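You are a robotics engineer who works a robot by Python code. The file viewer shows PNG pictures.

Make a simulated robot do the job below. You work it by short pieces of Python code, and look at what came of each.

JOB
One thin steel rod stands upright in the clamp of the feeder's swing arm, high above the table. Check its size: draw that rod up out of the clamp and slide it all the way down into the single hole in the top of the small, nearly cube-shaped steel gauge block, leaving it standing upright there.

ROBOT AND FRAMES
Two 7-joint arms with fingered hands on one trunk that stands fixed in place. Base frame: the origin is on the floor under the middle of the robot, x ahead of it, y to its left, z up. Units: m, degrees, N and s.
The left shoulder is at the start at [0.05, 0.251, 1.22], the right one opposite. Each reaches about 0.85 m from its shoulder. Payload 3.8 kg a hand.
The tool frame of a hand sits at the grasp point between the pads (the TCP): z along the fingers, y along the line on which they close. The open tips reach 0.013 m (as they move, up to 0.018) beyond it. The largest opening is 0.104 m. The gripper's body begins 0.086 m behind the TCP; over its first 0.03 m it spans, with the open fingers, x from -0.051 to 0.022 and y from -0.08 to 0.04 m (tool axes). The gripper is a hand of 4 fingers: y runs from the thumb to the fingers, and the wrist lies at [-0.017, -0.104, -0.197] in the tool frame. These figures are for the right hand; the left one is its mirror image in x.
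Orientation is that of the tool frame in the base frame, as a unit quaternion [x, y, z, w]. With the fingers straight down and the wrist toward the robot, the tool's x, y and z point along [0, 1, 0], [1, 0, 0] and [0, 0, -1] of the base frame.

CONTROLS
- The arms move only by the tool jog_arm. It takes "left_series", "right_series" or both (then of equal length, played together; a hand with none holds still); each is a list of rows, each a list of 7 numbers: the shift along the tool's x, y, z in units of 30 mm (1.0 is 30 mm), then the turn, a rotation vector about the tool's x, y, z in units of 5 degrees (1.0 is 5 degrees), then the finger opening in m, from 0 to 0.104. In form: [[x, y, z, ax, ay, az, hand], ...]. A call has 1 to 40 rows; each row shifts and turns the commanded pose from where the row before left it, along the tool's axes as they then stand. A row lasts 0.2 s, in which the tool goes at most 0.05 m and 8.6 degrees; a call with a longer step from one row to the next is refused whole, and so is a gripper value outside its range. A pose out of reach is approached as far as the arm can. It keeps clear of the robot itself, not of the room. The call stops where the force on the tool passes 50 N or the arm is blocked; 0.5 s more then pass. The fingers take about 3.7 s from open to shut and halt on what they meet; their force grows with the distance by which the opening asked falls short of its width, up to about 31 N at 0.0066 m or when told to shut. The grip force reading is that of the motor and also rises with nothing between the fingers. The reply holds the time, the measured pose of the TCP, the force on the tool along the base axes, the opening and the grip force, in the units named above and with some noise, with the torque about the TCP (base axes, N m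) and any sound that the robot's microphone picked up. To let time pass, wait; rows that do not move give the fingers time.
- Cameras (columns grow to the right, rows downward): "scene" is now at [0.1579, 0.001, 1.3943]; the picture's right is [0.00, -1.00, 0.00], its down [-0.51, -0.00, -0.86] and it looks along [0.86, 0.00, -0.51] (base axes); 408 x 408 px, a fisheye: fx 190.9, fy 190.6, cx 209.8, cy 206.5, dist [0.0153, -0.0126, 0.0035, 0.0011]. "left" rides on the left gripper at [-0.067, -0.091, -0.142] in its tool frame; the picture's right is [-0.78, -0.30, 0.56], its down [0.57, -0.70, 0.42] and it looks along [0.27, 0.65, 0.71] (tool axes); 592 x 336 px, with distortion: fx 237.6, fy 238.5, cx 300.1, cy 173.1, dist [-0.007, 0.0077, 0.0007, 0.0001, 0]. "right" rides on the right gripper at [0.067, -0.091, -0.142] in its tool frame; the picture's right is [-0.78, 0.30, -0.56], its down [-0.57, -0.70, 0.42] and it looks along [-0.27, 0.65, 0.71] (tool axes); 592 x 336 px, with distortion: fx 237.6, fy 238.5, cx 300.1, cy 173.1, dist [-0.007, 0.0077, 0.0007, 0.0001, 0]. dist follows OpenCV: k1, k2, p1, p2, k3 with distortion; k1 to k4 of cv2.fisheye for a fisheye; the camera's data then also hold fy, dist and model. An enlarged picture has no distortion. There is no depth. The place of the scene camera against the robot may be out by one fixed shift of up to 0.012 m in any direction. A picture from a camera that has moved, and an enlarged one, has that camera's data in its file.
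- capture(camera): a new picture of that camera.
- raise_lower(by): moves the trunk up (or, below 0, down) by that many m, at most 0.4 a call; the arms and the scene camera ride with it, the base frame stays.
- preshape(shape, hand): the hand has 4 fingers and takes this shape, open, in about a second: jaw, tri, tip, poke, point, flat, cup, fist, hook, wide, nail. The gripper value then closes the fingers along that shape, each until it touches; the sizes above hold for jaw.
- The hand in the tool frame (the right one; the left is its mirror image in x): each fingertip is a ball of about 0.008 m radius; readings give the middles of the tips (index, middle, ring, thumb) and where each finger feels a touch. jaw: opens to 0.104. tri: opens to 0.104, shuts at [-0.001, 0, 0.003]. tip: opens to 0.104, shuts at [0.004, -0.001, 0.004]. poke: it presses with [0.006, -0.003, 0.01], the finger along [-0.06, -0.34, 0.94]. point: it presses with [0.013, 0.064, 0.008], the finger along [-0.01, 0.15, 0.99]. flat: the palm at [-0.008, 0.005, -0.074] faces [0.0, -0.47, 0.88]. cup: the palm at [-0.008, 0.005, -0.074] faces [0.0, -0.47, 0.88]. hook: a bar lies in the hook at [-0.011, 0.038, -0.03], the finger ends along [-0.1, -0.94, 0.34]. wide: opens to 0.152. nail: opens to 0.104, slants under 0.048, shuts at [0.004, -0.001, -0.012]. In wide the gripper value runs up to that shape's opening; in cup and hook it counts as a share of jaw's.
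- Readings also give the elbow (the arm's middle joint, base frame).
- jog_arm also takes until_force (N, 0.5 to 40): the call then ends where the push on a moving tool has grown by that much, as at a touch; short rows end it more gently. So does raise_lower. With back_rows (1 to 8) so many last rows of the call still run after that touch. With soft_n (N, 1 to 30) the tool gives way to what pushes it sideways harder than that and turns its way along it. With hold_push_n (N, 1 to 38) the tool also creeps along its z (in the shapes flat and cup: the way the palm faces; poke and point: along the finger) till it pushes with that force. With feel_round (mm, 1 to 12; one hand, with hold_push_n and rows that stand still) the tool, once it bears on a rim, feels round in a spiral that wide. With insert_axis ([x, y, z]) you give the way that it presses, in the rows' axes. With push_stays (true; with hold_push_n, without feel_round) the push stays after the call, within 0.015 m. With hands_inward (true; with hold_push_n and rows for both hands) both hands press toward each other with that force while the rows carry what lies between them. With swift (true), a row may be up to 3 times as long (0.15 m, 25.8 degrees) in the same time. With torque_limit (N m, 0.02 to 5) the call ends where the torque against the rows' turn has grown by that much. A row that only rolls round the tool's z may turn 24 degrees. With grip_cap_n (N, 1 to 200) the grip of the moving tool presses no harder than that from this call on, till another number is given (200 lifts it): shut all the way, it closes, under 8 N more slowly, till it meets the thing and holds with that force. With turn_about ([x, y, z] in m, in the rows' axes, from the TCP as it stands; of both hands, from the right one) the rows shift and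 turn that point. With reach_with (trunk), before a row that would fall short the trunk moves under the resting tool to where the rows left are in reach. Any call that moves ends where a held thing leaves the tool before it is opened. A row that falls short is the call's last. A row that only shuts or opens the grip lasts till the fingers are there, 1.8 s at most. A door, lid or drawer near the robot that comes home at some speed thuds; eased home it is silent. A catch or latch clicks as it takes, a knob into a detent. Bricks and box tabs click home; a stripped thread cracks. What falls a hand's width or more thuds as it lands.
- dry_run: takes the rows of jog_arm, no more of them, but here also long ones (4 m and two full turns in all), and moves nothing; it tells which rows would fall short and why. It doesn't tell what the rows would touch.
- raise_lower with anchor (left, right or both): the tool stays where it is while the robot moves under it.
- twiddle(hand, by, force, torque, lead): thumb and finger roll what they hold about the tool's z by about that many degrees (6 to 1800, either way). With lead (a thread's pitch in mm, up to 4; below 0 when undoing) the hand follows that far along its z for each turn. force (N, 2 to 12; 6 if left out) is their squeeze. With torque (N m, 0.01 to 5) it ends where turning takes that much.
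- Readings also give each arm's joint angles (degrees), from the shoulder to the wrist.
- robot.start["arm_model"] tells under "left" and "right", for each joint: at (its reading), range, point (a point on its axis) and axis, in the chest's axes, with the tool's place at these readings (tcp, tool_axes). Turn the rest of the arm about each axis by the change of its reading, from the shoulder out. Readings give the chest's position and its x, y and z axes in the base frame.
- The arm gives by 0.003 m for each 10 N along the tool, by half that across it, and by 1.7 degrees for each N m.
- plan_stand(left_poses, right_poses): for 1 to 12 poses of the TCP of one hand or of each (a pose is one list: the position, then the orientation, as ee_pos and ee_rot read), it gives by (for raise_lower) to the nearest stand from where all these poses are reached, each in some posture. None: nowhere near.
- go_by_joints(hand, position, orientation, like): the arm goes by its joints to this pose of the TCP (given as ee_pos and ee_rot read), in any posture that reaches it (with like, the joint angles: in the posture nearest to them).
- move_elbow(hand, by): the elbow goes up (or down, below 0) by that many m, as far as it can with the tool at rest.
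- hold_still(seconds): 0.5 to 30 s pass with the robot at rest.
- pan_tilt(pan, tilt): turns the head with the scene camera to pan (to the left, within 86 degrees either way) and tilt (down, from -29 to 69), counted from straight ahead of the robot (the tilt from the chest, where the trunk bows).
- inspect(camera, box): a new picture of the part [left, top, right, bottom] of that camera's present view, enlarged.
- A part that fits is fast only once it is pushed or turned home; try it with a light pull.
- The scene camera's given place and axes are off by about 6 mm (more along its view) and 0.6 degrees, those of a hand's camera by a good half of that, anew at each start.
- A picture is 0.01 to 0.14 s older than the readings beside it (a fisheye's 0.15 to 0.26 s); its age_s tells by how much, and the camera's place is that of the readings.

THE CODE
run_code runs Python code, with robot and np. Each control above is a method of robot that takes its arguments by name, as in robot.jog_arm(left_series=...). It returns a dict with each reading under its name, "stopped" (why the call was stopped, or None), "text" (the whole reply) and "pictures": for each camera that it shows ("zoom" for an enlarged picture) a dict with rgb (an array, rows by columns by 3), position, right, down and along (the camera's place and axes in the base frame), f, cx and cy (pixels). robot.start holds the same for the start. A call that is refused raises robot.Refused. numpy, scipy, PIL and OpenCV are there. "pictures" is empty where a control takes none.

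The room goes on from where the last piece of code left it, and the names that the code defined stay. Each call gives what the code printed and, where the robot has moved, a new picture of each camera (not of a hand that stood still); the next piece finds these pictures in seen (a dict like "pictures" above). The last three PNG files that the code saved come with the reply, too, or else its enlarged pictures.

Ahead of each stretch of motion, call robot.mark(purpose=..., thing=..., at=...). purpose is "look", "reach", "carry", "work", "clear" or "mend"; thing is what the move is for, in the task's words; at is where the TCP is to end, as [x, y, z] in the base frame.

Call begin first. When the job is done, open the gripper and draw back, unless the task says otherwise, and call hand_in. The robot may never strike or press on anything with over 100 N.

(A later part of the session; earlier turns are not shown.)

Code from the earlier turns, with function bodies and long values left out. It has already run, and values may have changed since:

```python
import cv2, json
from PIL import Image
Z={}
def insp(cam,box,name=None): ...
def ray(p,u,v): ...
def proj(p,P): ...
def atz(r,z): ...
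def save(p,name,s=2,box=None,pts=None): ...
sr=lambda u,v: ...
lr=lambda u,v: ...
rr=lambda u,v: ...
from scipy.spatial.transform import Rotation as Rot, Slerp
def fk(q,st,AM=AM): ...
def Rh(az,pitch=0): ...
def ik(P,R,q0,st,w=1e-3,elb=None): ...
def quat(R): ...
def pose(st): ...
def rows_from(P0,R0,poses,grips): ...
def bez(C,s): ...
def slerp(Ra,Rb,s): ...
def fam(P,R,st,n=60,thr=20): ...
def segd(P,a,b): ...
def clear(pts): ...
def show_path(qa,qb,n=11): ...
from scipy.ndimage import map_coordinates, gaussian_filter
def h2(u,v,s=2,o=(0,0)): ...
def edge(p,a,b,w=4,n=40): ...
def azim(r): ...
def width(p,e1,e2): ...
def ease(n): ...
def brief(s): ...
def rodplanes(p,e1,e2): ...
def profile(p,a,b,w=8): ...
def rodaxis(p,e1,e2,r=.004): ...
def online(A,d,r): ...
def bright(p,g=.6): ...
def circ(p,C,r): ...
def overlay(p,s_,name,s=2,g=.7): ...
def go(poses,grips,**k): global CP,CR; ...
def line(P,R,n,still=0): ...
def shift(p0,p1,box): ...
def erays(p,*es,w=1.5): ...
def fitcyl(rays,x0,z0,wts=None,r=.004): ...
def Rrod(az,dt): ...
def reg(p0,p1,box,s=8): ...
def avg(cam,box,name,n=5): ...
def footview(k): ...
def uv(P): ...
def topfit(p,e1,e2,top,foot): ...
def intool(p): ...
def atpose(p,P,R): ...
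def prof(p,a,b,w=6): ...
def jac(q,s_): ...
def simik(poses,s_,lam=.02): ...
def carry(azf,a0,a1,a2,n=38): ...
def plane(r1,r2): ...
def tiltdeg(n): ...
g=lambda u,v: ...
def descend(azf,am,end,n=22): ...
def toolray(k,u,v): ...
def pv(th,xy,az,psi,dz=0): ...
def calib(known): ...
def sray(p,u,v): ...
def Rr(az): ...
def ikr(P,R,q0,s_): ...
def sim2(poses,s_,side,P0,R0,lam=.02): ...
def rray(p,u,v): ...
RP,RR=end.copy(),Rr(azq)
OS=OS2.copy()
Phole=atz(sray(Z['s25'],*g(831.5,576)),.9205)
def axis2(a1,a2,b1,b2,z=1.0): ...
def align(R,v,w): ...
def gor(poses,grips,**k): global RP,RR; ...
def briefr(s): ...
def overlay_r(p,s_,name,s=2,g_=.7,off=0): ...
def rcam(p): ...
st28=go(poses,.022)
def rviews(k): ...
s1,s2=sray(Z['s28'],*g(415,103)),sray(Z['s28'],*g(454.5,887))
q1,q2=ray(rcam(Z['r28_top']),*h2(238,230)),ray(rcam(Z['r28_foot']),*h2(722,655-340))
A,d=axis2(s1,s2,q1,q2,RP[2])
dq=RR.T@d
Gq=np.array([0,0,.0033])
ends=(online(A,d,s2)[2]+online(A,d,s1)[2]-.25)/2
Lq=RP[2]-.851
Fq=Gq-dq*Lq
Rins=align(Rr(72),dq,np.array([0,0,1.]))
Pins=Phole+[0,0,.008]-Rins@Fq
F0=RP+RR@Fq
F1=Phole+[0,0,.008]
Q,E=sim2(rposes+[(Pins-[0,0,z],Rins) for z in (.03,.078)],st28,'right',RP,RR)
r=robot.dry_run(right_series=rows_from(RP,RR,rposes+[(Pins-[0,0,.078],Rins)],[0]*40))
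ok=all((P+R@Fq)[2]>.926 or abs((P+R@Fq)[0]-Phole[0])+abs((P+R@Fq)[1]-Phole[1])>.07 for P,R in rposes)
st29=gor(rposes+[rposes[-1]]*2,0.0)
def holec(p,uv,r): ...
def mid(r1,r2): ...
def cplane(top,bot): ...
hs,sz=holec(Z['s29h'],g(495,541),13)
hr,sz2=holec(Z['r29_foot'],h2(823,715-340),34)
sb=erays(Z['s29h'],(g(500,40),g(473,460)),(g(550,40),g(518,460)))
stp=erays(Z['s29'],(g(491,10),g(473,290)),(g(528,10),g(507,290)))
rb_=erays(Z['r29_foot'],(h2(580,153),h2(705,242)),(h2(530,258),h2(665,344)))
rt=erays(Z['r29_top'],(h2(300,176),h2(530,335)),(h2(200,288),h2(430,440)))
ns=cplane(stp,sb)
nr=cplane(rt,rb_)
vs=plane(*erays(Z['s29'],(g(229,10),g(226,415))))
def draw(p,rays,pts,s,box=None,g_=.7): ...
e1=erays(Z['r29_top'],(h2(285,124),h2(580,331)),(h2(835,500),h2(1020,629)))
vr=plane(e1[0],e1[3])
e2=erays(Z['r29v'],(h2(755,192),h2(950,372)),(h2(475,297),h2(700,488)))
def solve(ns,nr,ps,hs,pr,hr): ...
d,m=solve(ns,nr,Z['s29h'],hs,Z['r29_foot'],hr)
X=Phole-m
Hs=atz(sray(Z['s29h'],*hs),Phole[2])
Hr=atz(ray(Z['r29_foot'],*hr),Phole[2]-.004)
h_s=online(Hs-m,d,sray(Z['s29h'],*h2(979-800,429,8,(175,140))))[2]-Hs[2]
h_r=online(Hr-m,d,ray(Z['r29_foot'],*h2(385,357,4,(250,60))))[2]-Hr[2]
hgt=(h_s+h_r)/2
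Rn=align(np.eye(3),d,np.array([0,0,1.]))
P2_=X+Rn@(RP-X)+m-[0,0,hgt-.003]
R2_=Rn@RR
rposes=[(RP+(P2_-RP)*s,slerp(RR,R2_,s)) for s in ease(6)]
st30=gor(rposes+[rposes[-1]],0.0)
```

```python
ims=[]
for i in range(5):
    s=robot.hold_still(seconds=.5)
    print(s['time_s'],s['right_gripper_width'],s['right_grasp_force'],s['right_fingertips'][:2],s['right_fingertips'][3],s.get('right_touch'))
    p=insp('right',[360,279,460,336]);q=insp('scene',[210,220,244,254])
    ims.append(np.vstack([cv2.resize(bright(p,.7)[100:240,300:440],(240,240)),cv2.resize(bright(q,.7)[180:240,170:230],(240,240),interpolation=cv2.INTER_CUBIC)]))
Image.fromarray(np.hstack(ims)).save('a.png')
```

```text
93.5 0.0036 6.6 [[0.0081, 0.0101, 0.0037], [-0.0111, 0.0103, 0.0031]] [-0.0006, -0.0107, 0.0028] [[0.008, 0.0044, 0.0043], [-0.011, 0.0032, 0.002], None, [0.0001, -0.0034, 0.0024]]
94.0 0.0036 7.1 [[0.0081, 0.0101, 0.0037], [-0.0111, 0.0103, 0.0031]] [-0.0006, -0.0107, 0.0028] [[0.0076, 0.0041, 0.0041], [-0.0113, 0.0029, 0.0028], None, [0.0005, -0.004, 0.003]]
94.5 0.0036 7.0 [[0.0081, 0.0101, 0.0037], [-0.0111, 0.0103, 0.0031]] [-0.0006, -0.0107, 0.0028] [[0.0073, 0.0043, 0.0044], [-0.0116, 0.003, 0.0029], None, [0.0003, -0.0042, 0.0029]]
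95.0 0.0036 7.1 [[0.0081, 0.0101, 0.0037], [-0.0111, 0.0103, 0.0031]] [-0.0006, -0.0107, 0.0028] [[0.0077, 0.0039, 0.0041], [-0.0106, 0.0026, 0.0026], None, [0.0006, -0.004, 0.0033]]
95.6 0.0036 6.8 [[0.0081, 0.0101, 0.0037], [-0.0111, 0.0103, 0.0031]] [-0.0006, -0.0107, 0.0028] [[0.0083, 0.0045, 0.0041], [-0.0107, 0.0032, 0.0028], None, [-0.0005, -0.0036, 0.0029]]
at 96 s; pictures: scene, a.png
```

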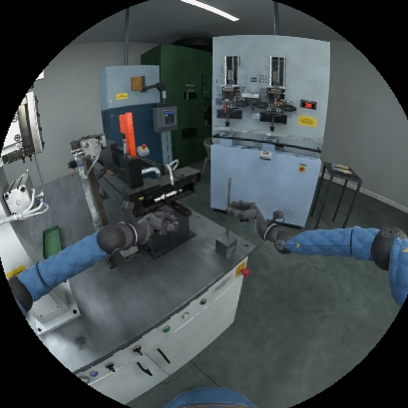

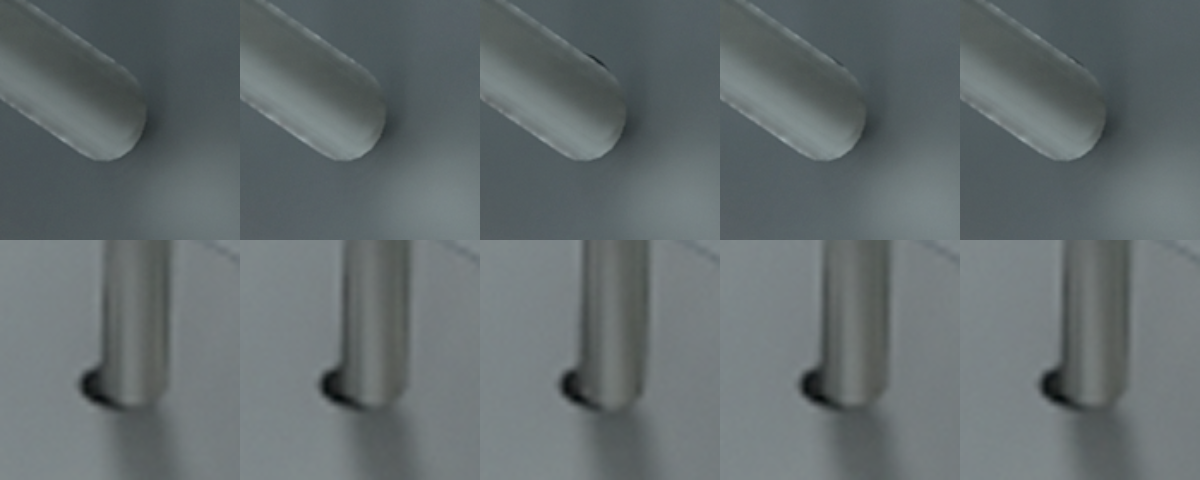

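```python
def snap(k):
    avg('right',[360,279,460,336],'r%s_foot'%k,4);avg('right',[140,110,240,167],'r%s_top'%k,2);avg('scene',[210,220,244,254],'s%sh'%k,4);avg('scene',[195,178,265,248],'s%s'%k,3)
def match(p0,p1,box,m=70):
    a=gaussian_filter(p0['rgb'].astype(np.float32).mean(2),.7);b=gaussian_filter(p1['rgb'].astype(np.float32).mean(2),.7)
    x0,y0=max(0,box[0]-m),max(0,box[1]-m)
    r=cv2.matchTemplate(b[y0:box[3]+m,x0:box[2]+m],a[box[1]:box[3],box[0]:box[2]],cv2.TM_CCOEFF_NORMED);R=cv2.resize(r,None,fx=8,fy=8,interpolation=cv2.INTER_CUBIC)
    y,x=np.unravel_index(R.argmax(),R.shape);return np.array(h2(x,y,8,(x0-box[0],y0-box[1]))),r.max()
def autoedges(p,a,b,wa,wb,sr=14):
    # find the rod's two edges near the centre line a-b, with widths wa, wb (pixels)
    im=gaussian_filter(p['rgb'].astype(float),(.6,.6,0));gy,gx=np.gradient(im,axis=(0,1));a=np.array(a,float);b=np.array(b,float)
    t=(b-a)/np.linalg.norm(b-a);nn=np.array([-t[1],t[0]]);Gm=np.sqrt(np.linalg.norm(gx*nn[0]+gy*nn[1],axis=2));S=np.linspace(0,1,50)[:,None];best=(-1,)
    for oa in np.arange(-sr,sr+.1,.5):
        for ob in oa+np.arange(-4,4.1,.5):
            sc=0
            for sg in (-.5,.5):
                Q=(a+nn*(oa+sg*wa))*(1-S)+(b+nn*(ob+sg*wb))*S;sc+=map_coordinates(Gm,[Q[:,1],Q[:,0]],order=1).mean()
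            if sc>best[0]: best=(sc,oa,ob)
    _,oa,ob=best
    return erays(p,*[(a+nn*(oa+sg*wa),b+nn*(ob+sg*wb)) for sg in (-.5,.5)],w=1.2)
CORN=np.array(h2(397,548));DC=atz(ray(Z['r29_foot'],*hr),.9165)-atz(ray(Z['r29_foot'],*CORN),.9165);HS0=np.array(hs)
def measure(k):
    rf,rt_,sh,sw=Z['r%s_foot'%k],Z['r%s_top'%k],Z['s%sh'%k],Z['s%s'%k]
    dc,q1=match(Z['r29_foot'],rf,[180,245,230,300]);hr=proj(rf,[atz(ray(rf,*(CORN+dc)),.9165)+DC])[0]
    ds,q2=match(Z['s29h'],sh,[95,260,295,395],8);hs=HS0+ds
    sb=autoedges(sh,(212,25),(205,200),19.6,16.8);stp=autoedges(sw,(199,5),(194,115),14.3,13.2)
    rb_=autoedges(rf,(290,117),(350,158),57,53.5,8);rt=autoedges(rt_,(140,130),(380,292),75,71,10)
    ns=cplane(stp,sb);nr=cplane(rt,rb_);ns*=np.sign(ns[1]);nr*=np.sign(nr[1]);print(q1,q2,ds)
    Image.fromarray(np.hstack([draw(rf,rb_,[hr],4,[250,60,450,240]),draw(sh,sb,[hs],8,[175,150,225,240])])).save('a.png')
    Image.fromarray(np.hstack([draw(rt_,rt,[],2)[:,100:900],draw(sw,stp,[],4,[160,0,240,168])[:670]])).save('b.png')
    return solve(ns,nr,sh,hs,rf,hr)+(hs,hr)
snap('31');d,m,hs1,hr1=measure('31')
```

```text
0.9585997 0.99713105 [ 0.1875 -0.0625]
dir [0.0266 0.0149 0.9995] tilt 1.75 hole minus axis (mm) [2.8505 2.0742]
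at 96 s; pictures: a.png, b.png
```

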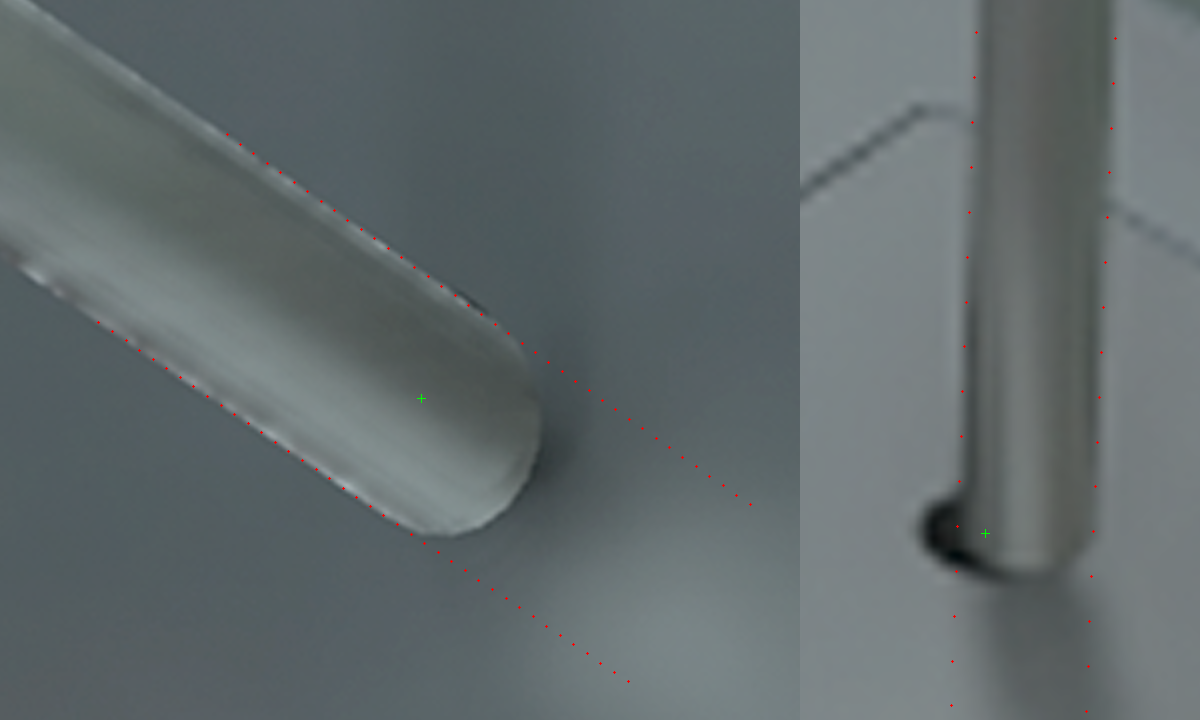

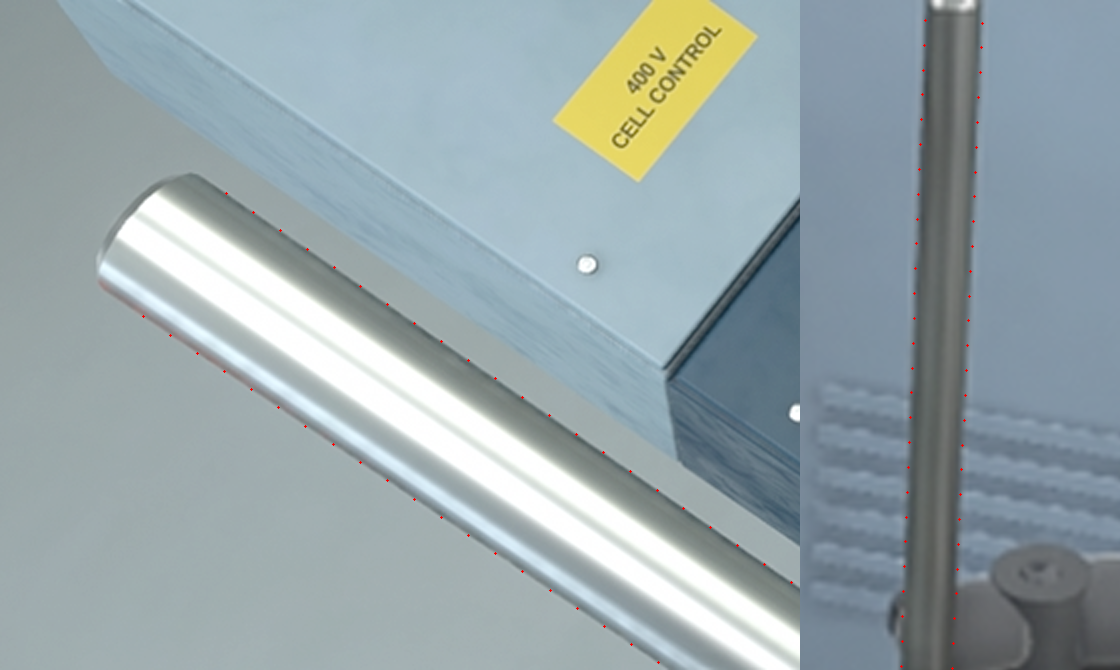

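```python
def correct(d,m,dz,n=5,still=3,frac=1.0):
    X=Phole-m;Rn=slerp(np.eye(3),align(np.eye(3),d,np.array([0,0,1.])),frac);P2_=X+Rn@(RP-X)+m-[0,0,dz];R2_=Rn@RR
    rposes=[(RP+(P2_-RP)*s,slerp(RR,R2_,s)) for s in ease(n)]
    robot.mark(purpose='carry',thing='steel rod',at=P2_.tolist())
    return gor(rposes+[rposes[-1]]*still,0.0)
def br(s):
    print('stopped',s['stopped'],'t',s.get('time_s'))
    for l in s['text'].split('\n'):
        if l.startswith(('right_','heard')) and not l.startswith(('right_shape','right_el')): print(' ',l)
st32=correct(d,m,.0014);br(st32)
snap('32');d,m,hs1,hr1=measure('32')
```

```text
stopped None t 97.2
  right_ee_pos: [0.7199, -0.0596, 1.0557]
  right_ee_rot: [0.556, 0.421, 0.586, -0.412]
  right_contact_force: [0.5, 0.4, -0.9]
  right_mean force: [-0.05, 0.13, -0.96]
  right_moment: [-0.05, 0.01, 0.01]
  right_gripper_width: 0.0035
  right_grasp_force: 7.3
  right_fingertips: [[0.0081, 0.0101, 0.0037], [-0.0115, 0.0103, 0.0046], [-0.0293, -0.004, -0.0635], [-0.0006, -0.0107, 0.0028]]
  right_touch: [[0.0084, 0.0042, 0.004], [-0.0109, 0.004, 0.0045], -, [0.0001, -0.0037, 0.0036]]
  right_joint angles: [88.8, 26.6, -117.2, 70.0, -69.8, -33.0, -103.3]
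0.95780283 0.99899715 [ 0.0625 -0.0625]
dir [-0.0259 -0.011   0.9996] tilt 1.61 hole minus axis (mm) [-3.3691 -1.9317]
at 97 s; pictures: scene, a.png, b.png
```

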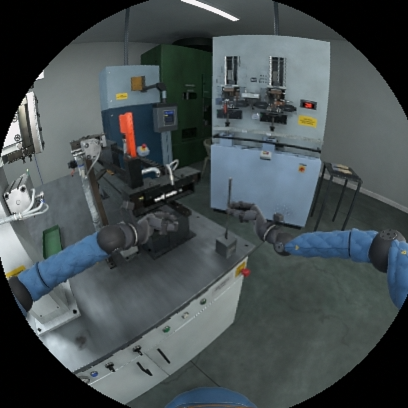

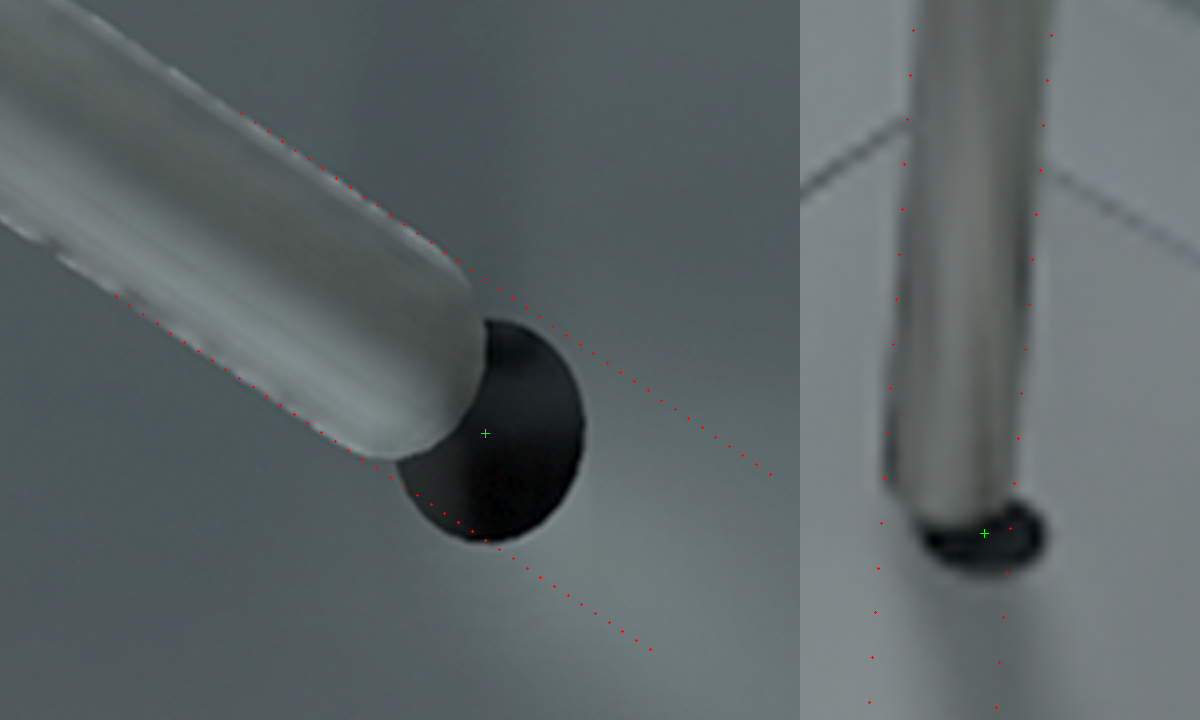

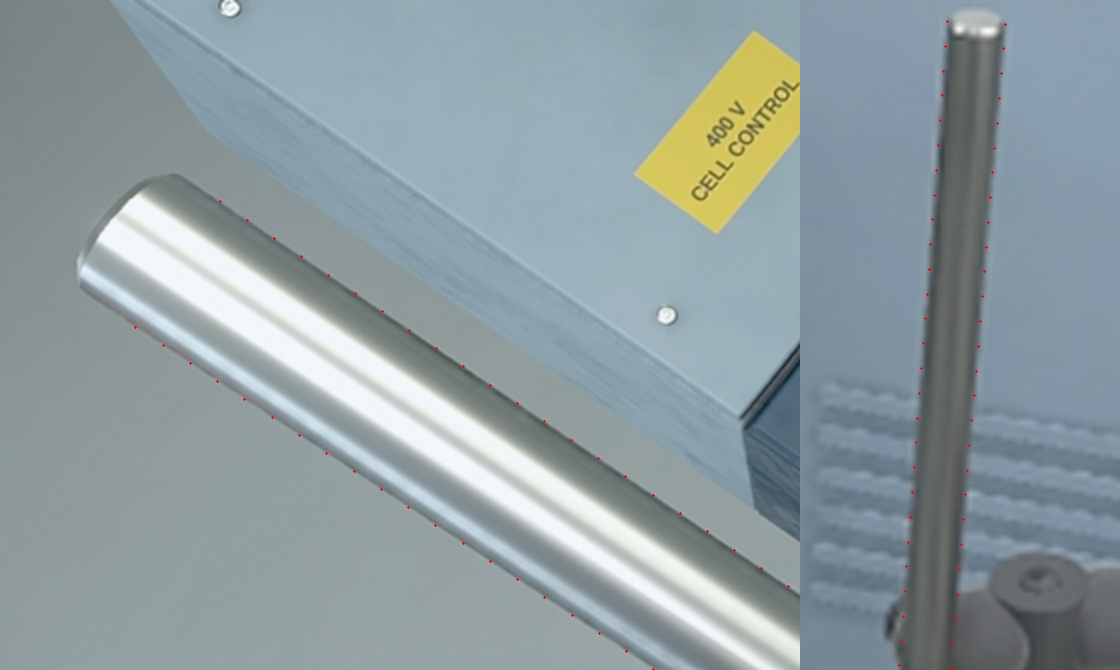

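```python
p=Z['r32_foot'];dh=atz(ray(p,*h2(489,431,4,(250,60))),.9165)-atz(ray(p,*hr1),.9165)
m2=m+np.r_[np.linalg.solve(np.array([ns[:2],nr[:2]]),[0,nr@dh]),0];print(m2*1000)
b0=RP.copy()
rposes=[(b0+m2*a-[0,0,z],RR) for a,z in [(.45,0),(.9,0),(1,.0003),(1,.001),(1,.0017),(1,.0022),(1,.0022),(1,.0022),(1,.0022)]]
robot.mark(purpose='work',thing='steel rod',at=rposes[-1][0].tolist())
st33=gor(rposes,0.0);br(st33)
snap('33');d,m,hs1,hr1=measure('33')
```

```text
[-3.174  -1.9554  0.    ]
stopped None t 99.1
  right_ee_pos: [0.7165, -0.0613, 1.0543]
  right_ee_rot: [0.556, 0.421, 0.586, -0.412]
  right_contact_force: [0.0, -0.6, 0.6]
  right_mean force: [0.01, -0.24, 0.74]
  right_moment: [-0.04, 0.02, 0.01]
  right_gripper_width: 0.0035
  right_grasp_force: 7.3
  right_fingertips: [[0.0081, 0.0101, 0.0037], [-0.0115, 0.0103, 0.0046], [-0.0293, -0.004, -0.0635], [-0.0006, -0.0107, 0.0028]]
  right_touch: [[0.0082, 0.0038, 0.0034], [-0.01, 0.0038, 0.0042], -, [-0.0005, -0.0042, 0.0028]]
  right_joint angles: [89.4, 27.0, -118.4, 70.9, -69.2, -34.0, -103.4]
0.9282932 0.99592066 [ 0.1875 -0.4375]
dir [-0.0207 -0.0099  0.9997] tilt 1.32 hole minus axis (mm) [0.2042 0.9276]
at 99 s; pictures: scene, right, a.png, b.png
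```

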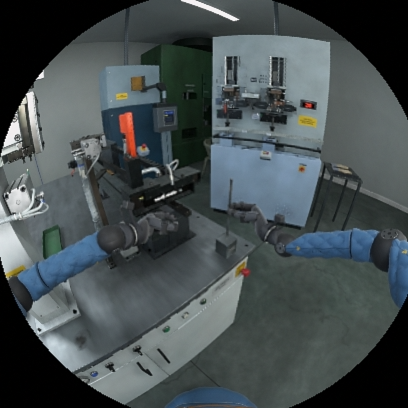

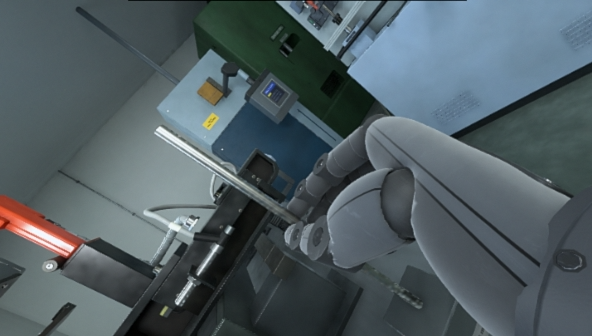

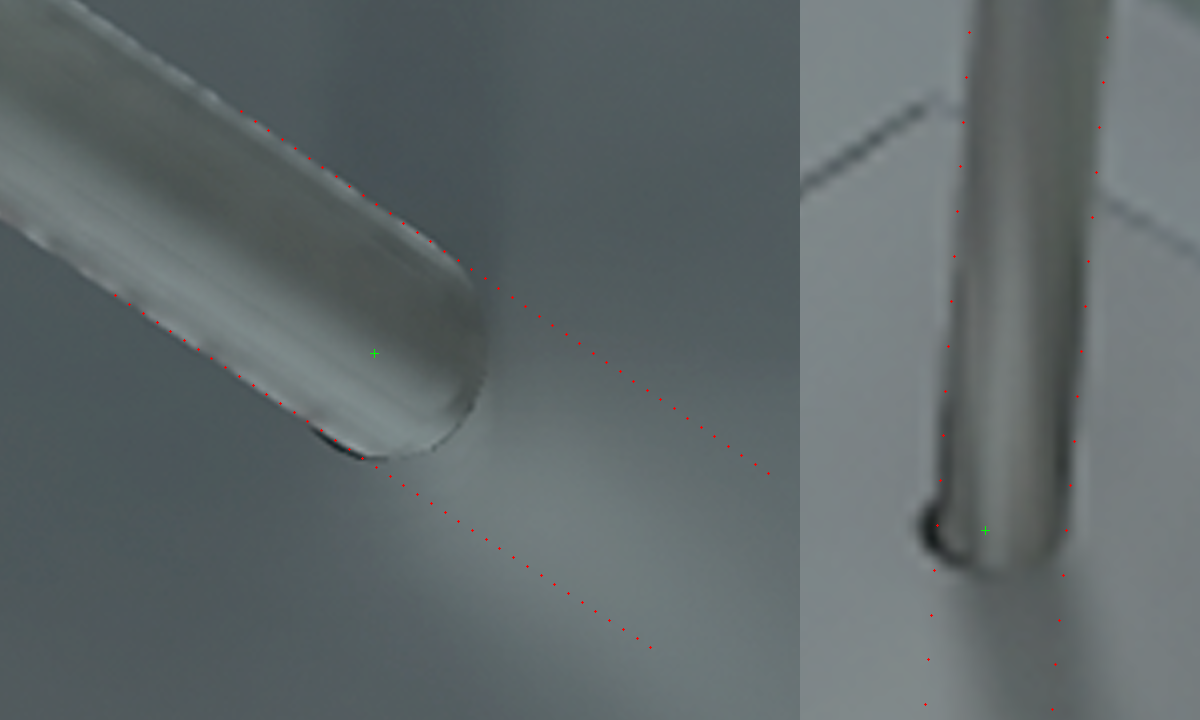

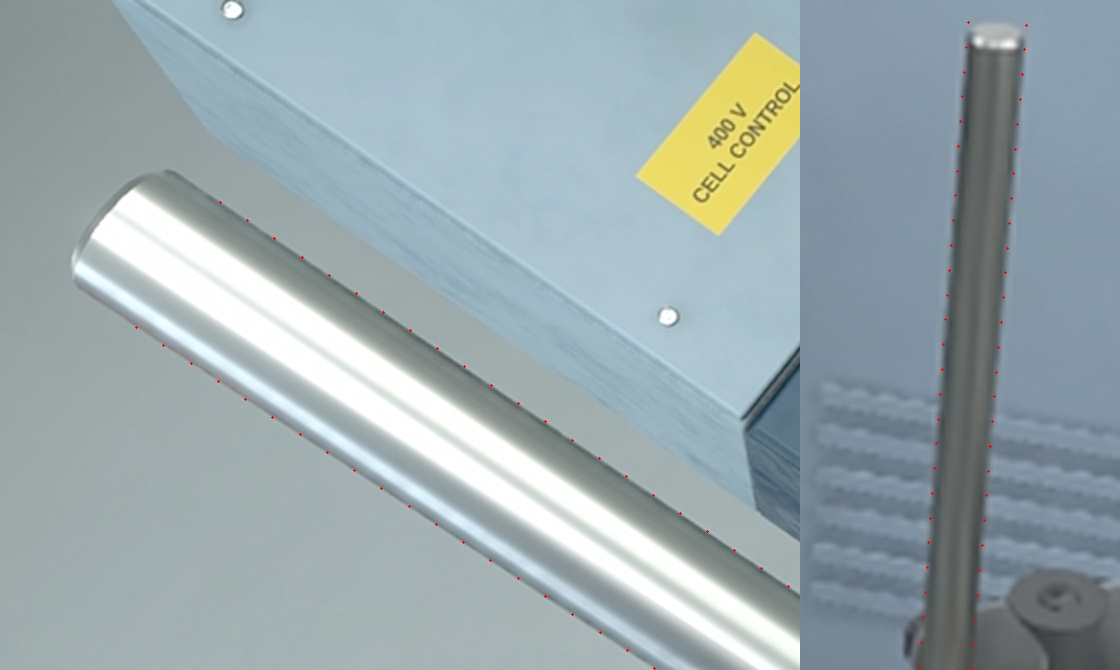

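```python
b0=RP.copy();u=np.array([.2,.98,0])
rposes=[(b0+u*a+[0,0,z],RR) for a,z in [(.0003,.0004),(.0007,.0005),(.0011,.0005),(.0015,.0005),(.0018,.0004),(.002,.0002),(.002,0),(.002,0),(.002,0),(.002,0)]]
robot.mark(purpose='work',thing='steel rod',at=rposes[-1][0].tolist())
st34=gor(rposes,0.0);br(st34)
snap('34');d,m,hs1,hr1=measure('34')
```

```text
stopped None t 101.2
  right_ee_pos: [0.7156, -0.0596, 1.0539]
  right_ee_rot: [0.556, 0.421, 0.586, -0.412]
  right_contact_force: [-0.2, -0.1, 2.2]
  right_mean force: [0.16, 0.18, 1.36]
  right_moment: [0.01, -0.02, 0.01]
  right_gripper_width: 0.0035
  right_grasp_force: 7.1
  right_fingertips: [[0.0081, 0.0101, 0.0037], [-0.0115, 0.0103, 0.0046], [-0.0293, -0.004, -0.0635], [-0.0006, -0.0107, 0.0028]]
  right_touch: [[0.0074, 0.0038, 0.0044], [-0.011, 0.0038, 0.0041], -, [-0.0001, -0.0038, 0.0028]]
  right_joint angles: [89.3, 26.6, -118.3, 70.6, -68.9, -33.8, -103.6]
0.9399809 0.9966293 [ 0.1875 -0.4375]
dir [0.0132 0.0078 0.9999] tilt 0.88 hole minus axis (mm) [6.6029 0.1173]
at 101 s; pictures: scene, a.png, b.png
```

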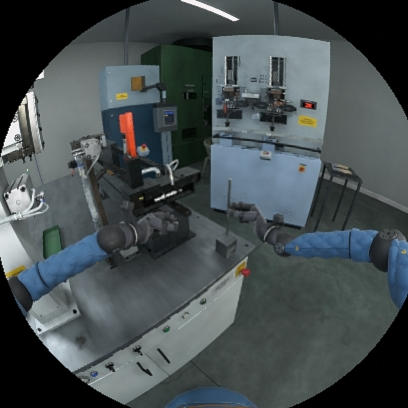

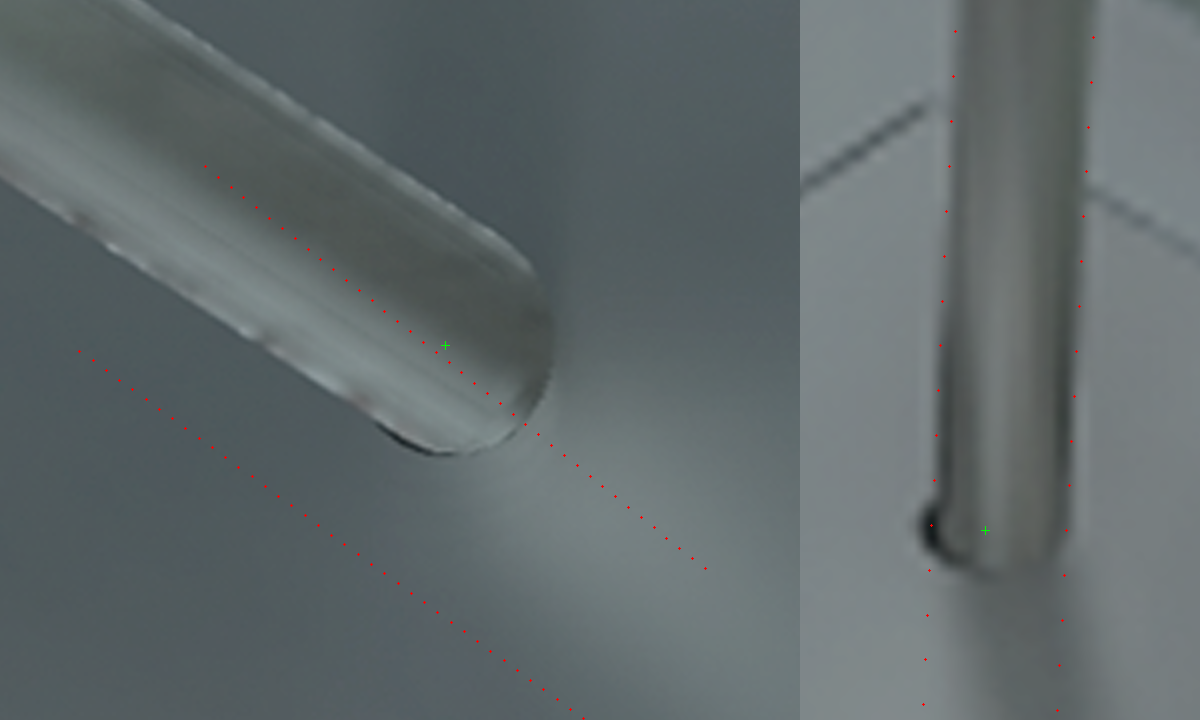

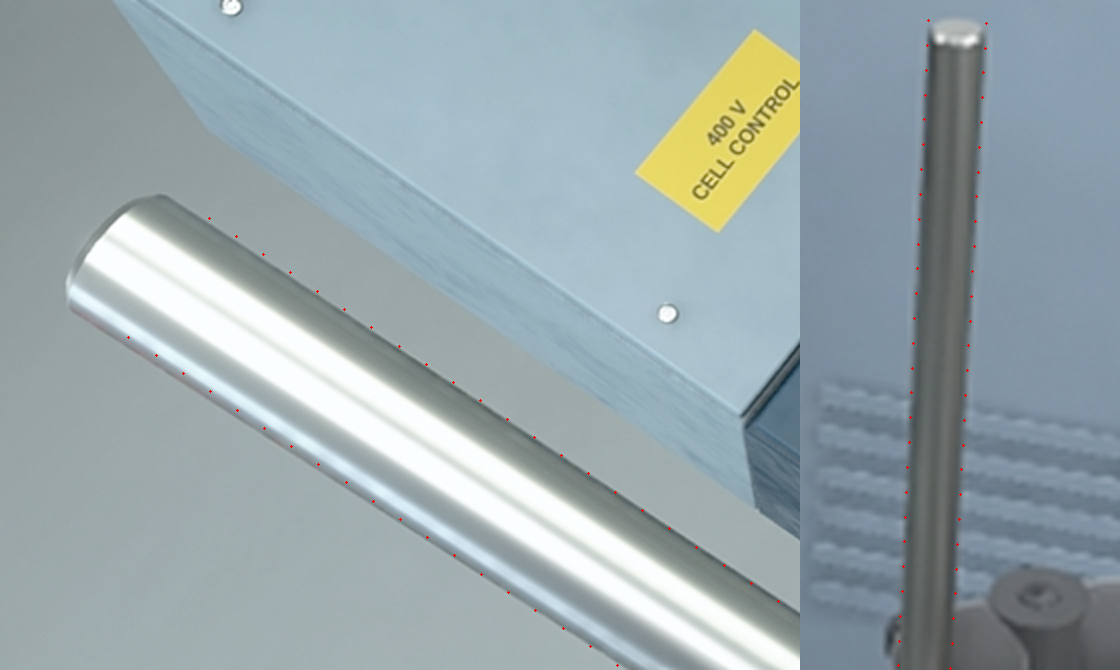

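```python
def spin(deg,n,still=3,shift=np.zeros(3)):
    c=RP+RR@Gq;o=[]
    for s in ease(n):
        Q=Rot.from_euler('z',deg*s,degrees=True).as_matrix();o.append((c+Q@(RP-c)+shift*s,Q@RR))
    return o+[o[-1]]*still
rposes=spin(14,10)
r=robot.dry_run(right_series=rows_from(RP,RR,rposes+[(rposes[-1][0]-[0,0,.07],rposes[-1][1])],[0]*40));print(r['text']);assert r['text'].startswith('every')
robot.mark(purpose='work',thing='steel rod',at=rposes[-1][0].tolist())
st35=gor(rposes,0.0);br(st35)
def look(k):
    snap(k)
    Image.fromarray(np.hstack([draw(Z['r%s_foot'%k],[],[],4,[250,60,450,240]),draw(Z['s%sh'%k],[],[],8,[175,150,225,240])])).save('a.png')
    Image.fromarray(np.hstack([draw(Z['r%s_top'%k],[],[],2)[:,100:900],draw(Z['s%s'%k],[],[],4,[160,0,240,168])[:670]])).save('b.png')
look('35')
```

```text
every row is in reach
right fingertips at the last pose, as now bent (base frame): [[0.727, -0.058, 0.992], [0.728, -0.057, 0.973], [0.71, -0.124, 0.952], [0.707, -0.057, 0.983]]
stopped None t 103.9
  right_ee_pos: [0.7158, -0.0599, 1.0538]
  right_ee_rot: [0.502, 0.484, 0.533, -0.479]
  right_contact_force: [-0.5, -0.4, 1.7]
  right_mean force: [0.1, 0.12, 1.94]
  right_moment: [0.05, 0.01, -0.01]
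  right_gripper_width: 0.0027
  right_grasp_force: 6.9
  right_fingertips: [[0.0077, 0.0091, 0.0042], [-0.0115, 0.0103, 0.0046], [-0.0293, -0.004, -0.0635], [-0.0003, -0.0105, 0.0023]]
  right_touch: [[0.0074, 0.0043, 0.0047], [-0.0109, 0.0042, 0.0044], -, [-0.0002, -0.0046, 0.0047]]
  right_joint angles: [90.3, 21.5, -125.8, 54.6, -102.6, -39.8, -63.3]
at 104 s; pictures: scene, right, a.png, b.png
```

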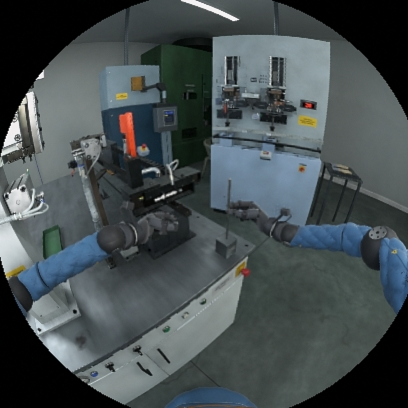

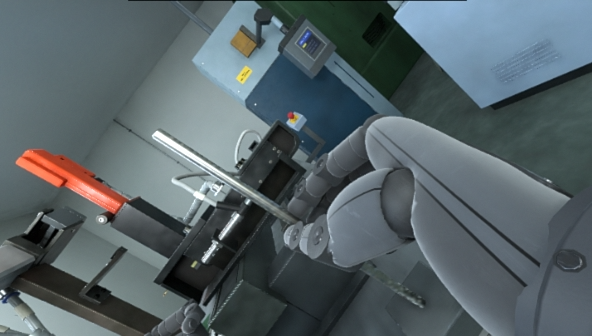

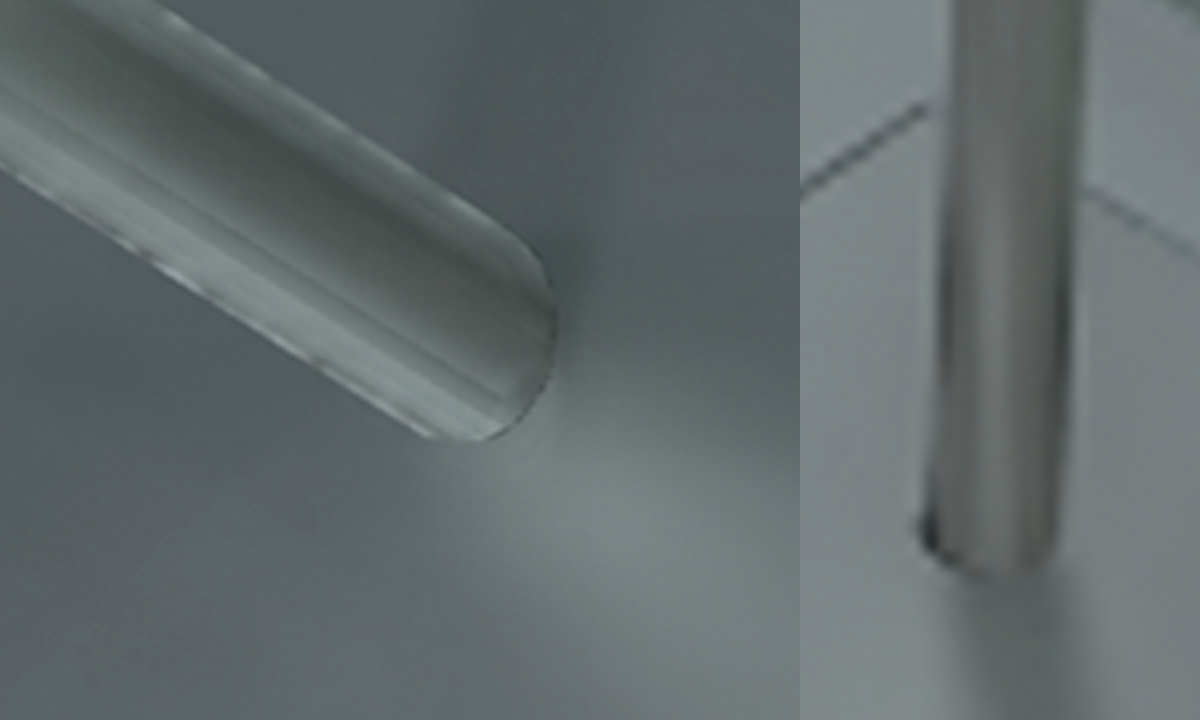

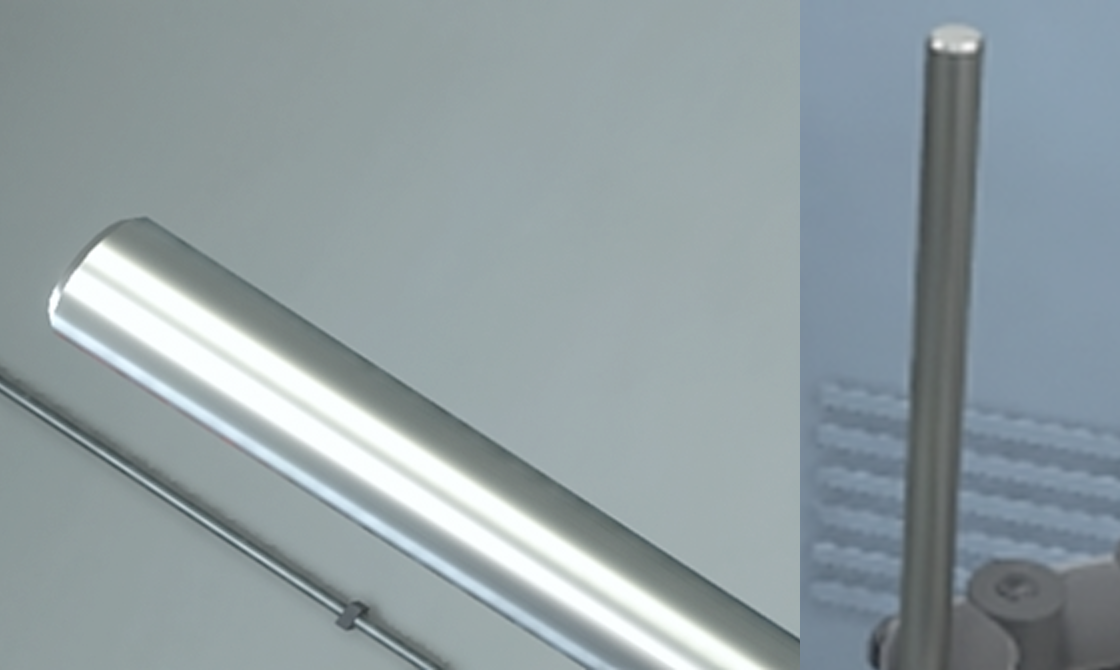

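```python
rf,rt_,sh,sw=Z['r35_foot'],Z['r35_top'],Z['s35h'],Z['s35']
o=(250,60)
rb_=erays(rf,(h2(170,3,4,o),h2(510,232,4,o)),(h2(10,172,4,o),h2(415,432,4,o)),w=1.2)
rt=erays(rt_,(h2(265,229),h2(880,625)),(h2(165,339),h2(660,655)),w=1.2)
sb=autoedges(sh,(212,25),(205,200),19.6,16.8);stp=autoedges(sw,(199,18),(194,115),14.3,13.2)
ns=cplane(stp,sb);nr=cplane(rt,rb_);ns*=np.sign(ns[1]);nr*=np.sign(nr[1])
avg('right',[180,45,280,102],'r35v',2);save(Z['r35v'],'c.png',2)
vr=np.array([0,0,np.sin(np.radians(-.2))])
ds,_=match(Z['s29h'],sh,[95,260,295,395],8);hs1=HS0+ds
d=np.cross(ns-[0,0,.0018],nr-vr);d/=np.linalg.norm(d);d*=np.sign(d[2]);print(d,np.degrees(np.arccos(d[2])),'scene offset mm',1000*ns@(atz(sray(sh,*hs1),Phole[2])-sh['position']-OS))
Image.fromarray(np.hstack([draw(rf,rb_,[],8,[310,90,410,180],.55),draw(sh,sb,[hs1],16,[185,190,211,235])])).save('a.png')
save(np.hstack([Z[k]['rgb'][0:30,185:215] for k in ('s32','s33','s34','s35')]),'b.png',9)
```

```text
[-0.0271  0.0117  0.9996] 1.6921723487459972 scene offset mm 0.4333420632354873
at 104 s; pictures: c.png, a.png, b.png
```

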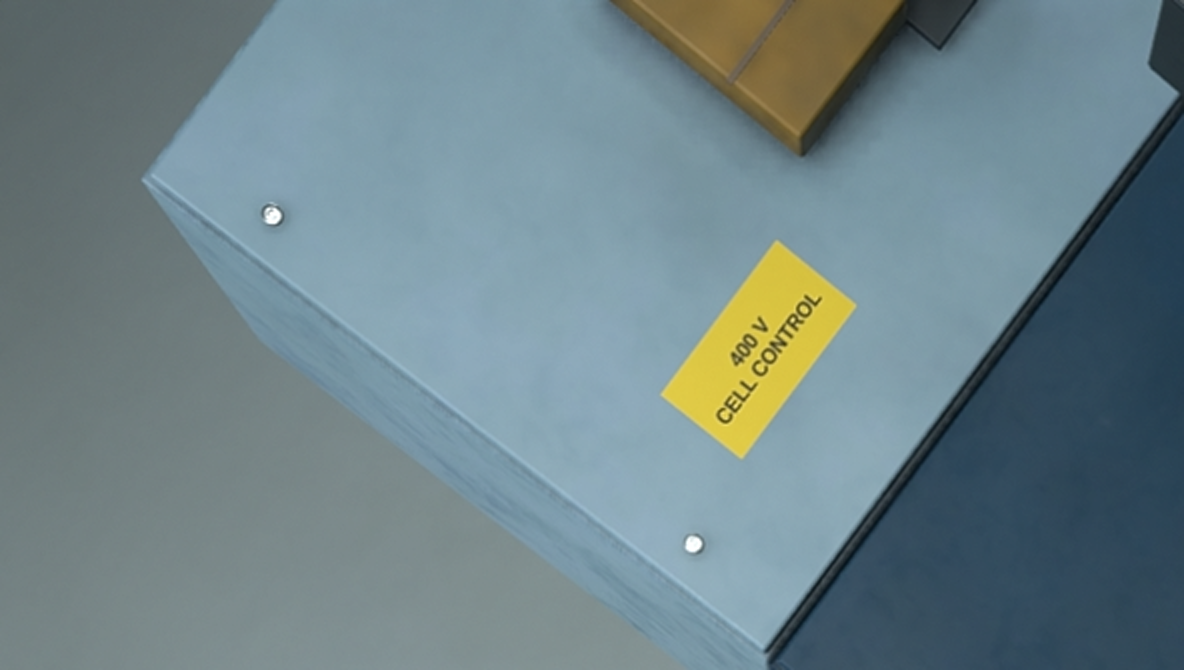

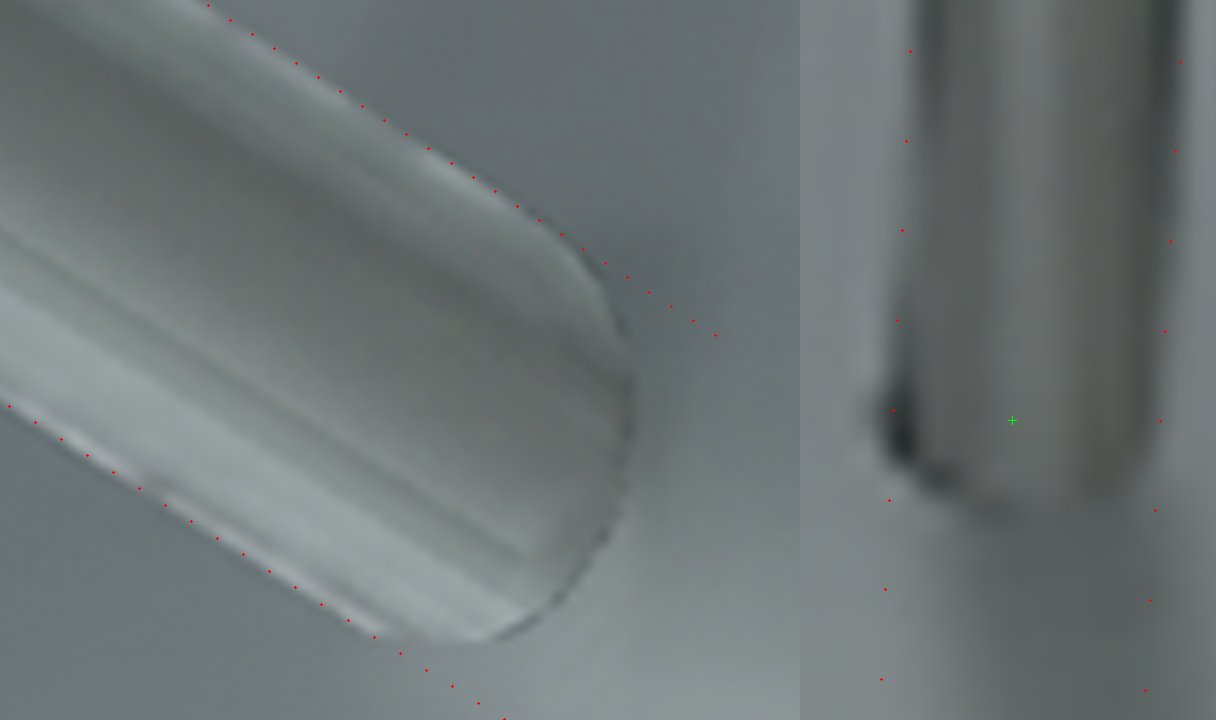

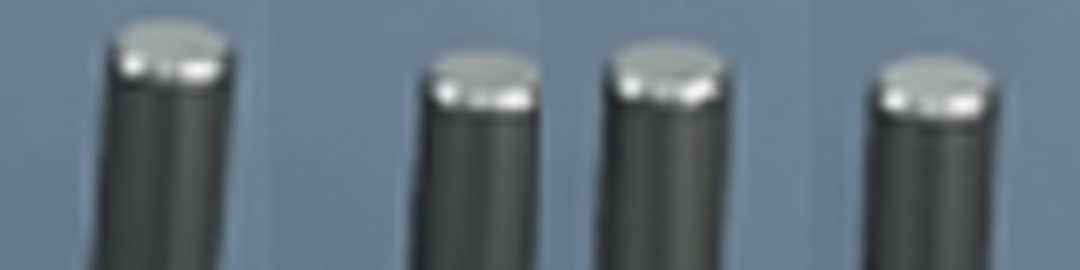

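```python
print(RP, RR)
look(50)
```

```text
[ 0.7172 -0.0603  1.053 ] [[-0.038   0.9969  0.0692]
 [-0.0274 -0.0703  0.9972]
 [ 0.9989  0.036   0.03  ]]
at 104 s; pictures: a.png, b.png
```

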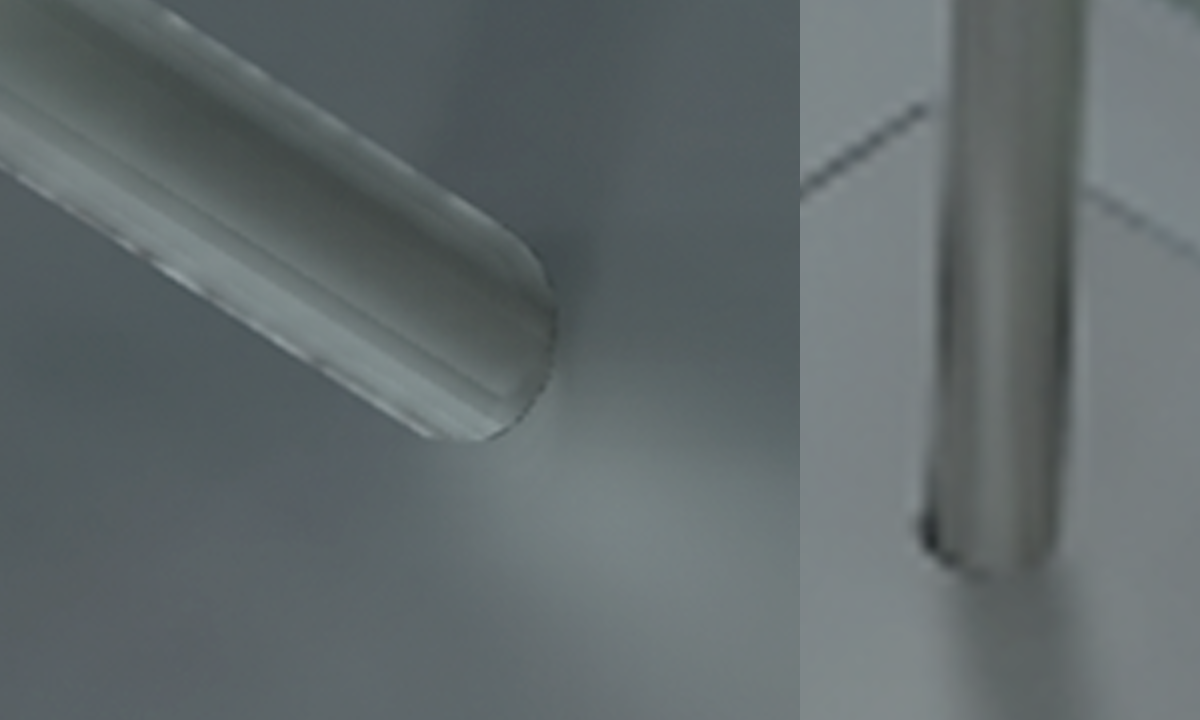

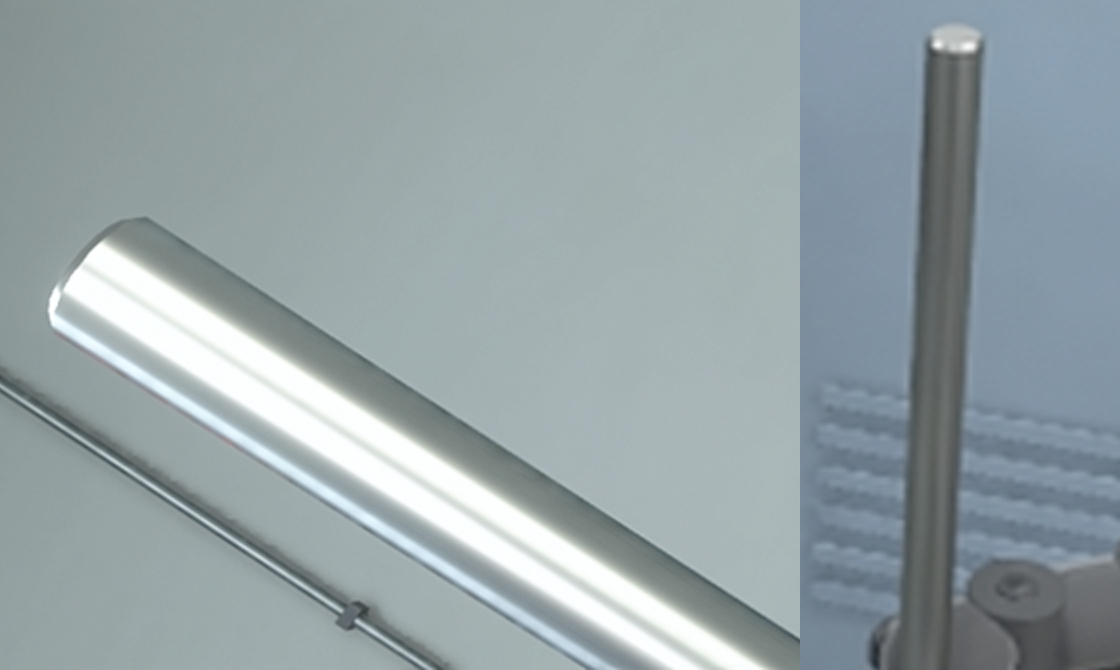

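```python
tgt=RP+np.array([0.0063,0.0008,0.0003])
robot.mark(purpose="work",thing="steel rod into the gauge block's hole",at=[float(x) for x in tgt])
s=gor(spin(0,6,still=3,shift=tgt-RP),0.0)
briefr(s)
look(51)
```

```text
stopped None t 105.8
  left_mean force: [0.39, -0.21, 0.04]
  left_gripper_width: 0.022
  left_grasp_force: 0.1
  left_fingertips: [[-0.0091, 0.0181, -0.0127], [0.0111, -0.0043, -0.0461], [0.0298, -0.0077, -0.0537], [-0.0005, -0.0198, -0.0128]]
  right_ee_pos: [0.7249, -0.06, 1.0545]
  right_ee_rot: [0.503, 0.484, 0.533, -0.479]
  right_contact_force: [-0.6, -0.2, 2.6]
  right_mean force: [-0.21, 0.29, 2.27]
  right_moment: [-0.02, 0.07, 0.01]
  right_gripper_width: 0.0023
  right_grasp_force: 7.5
  right_fingertips: [[0.0079, 0.0102, 0.0042], [-0.0106, 0.0091, 0.0044], [-0.0293, -0.004, -0.0635], [0.0001, -0.0102, 0.0026]]
  right_touch: [[0.0081, 0.0038, 0.0048], [-0.0117, 0.003, 0.0056], -, [0.0, -0.0039, 0.0031]]
  right_joint angles: [88.6, 20.5, -123.2, 50.9, -107.2, -39.2, -59.7]
  right_elbow: [0.3595, -0.34, 1.1736]
  chest position: [0.0332, 0.0009, 1.2223]
at 106 s; pictures: scene, right, a.png, b.png
```

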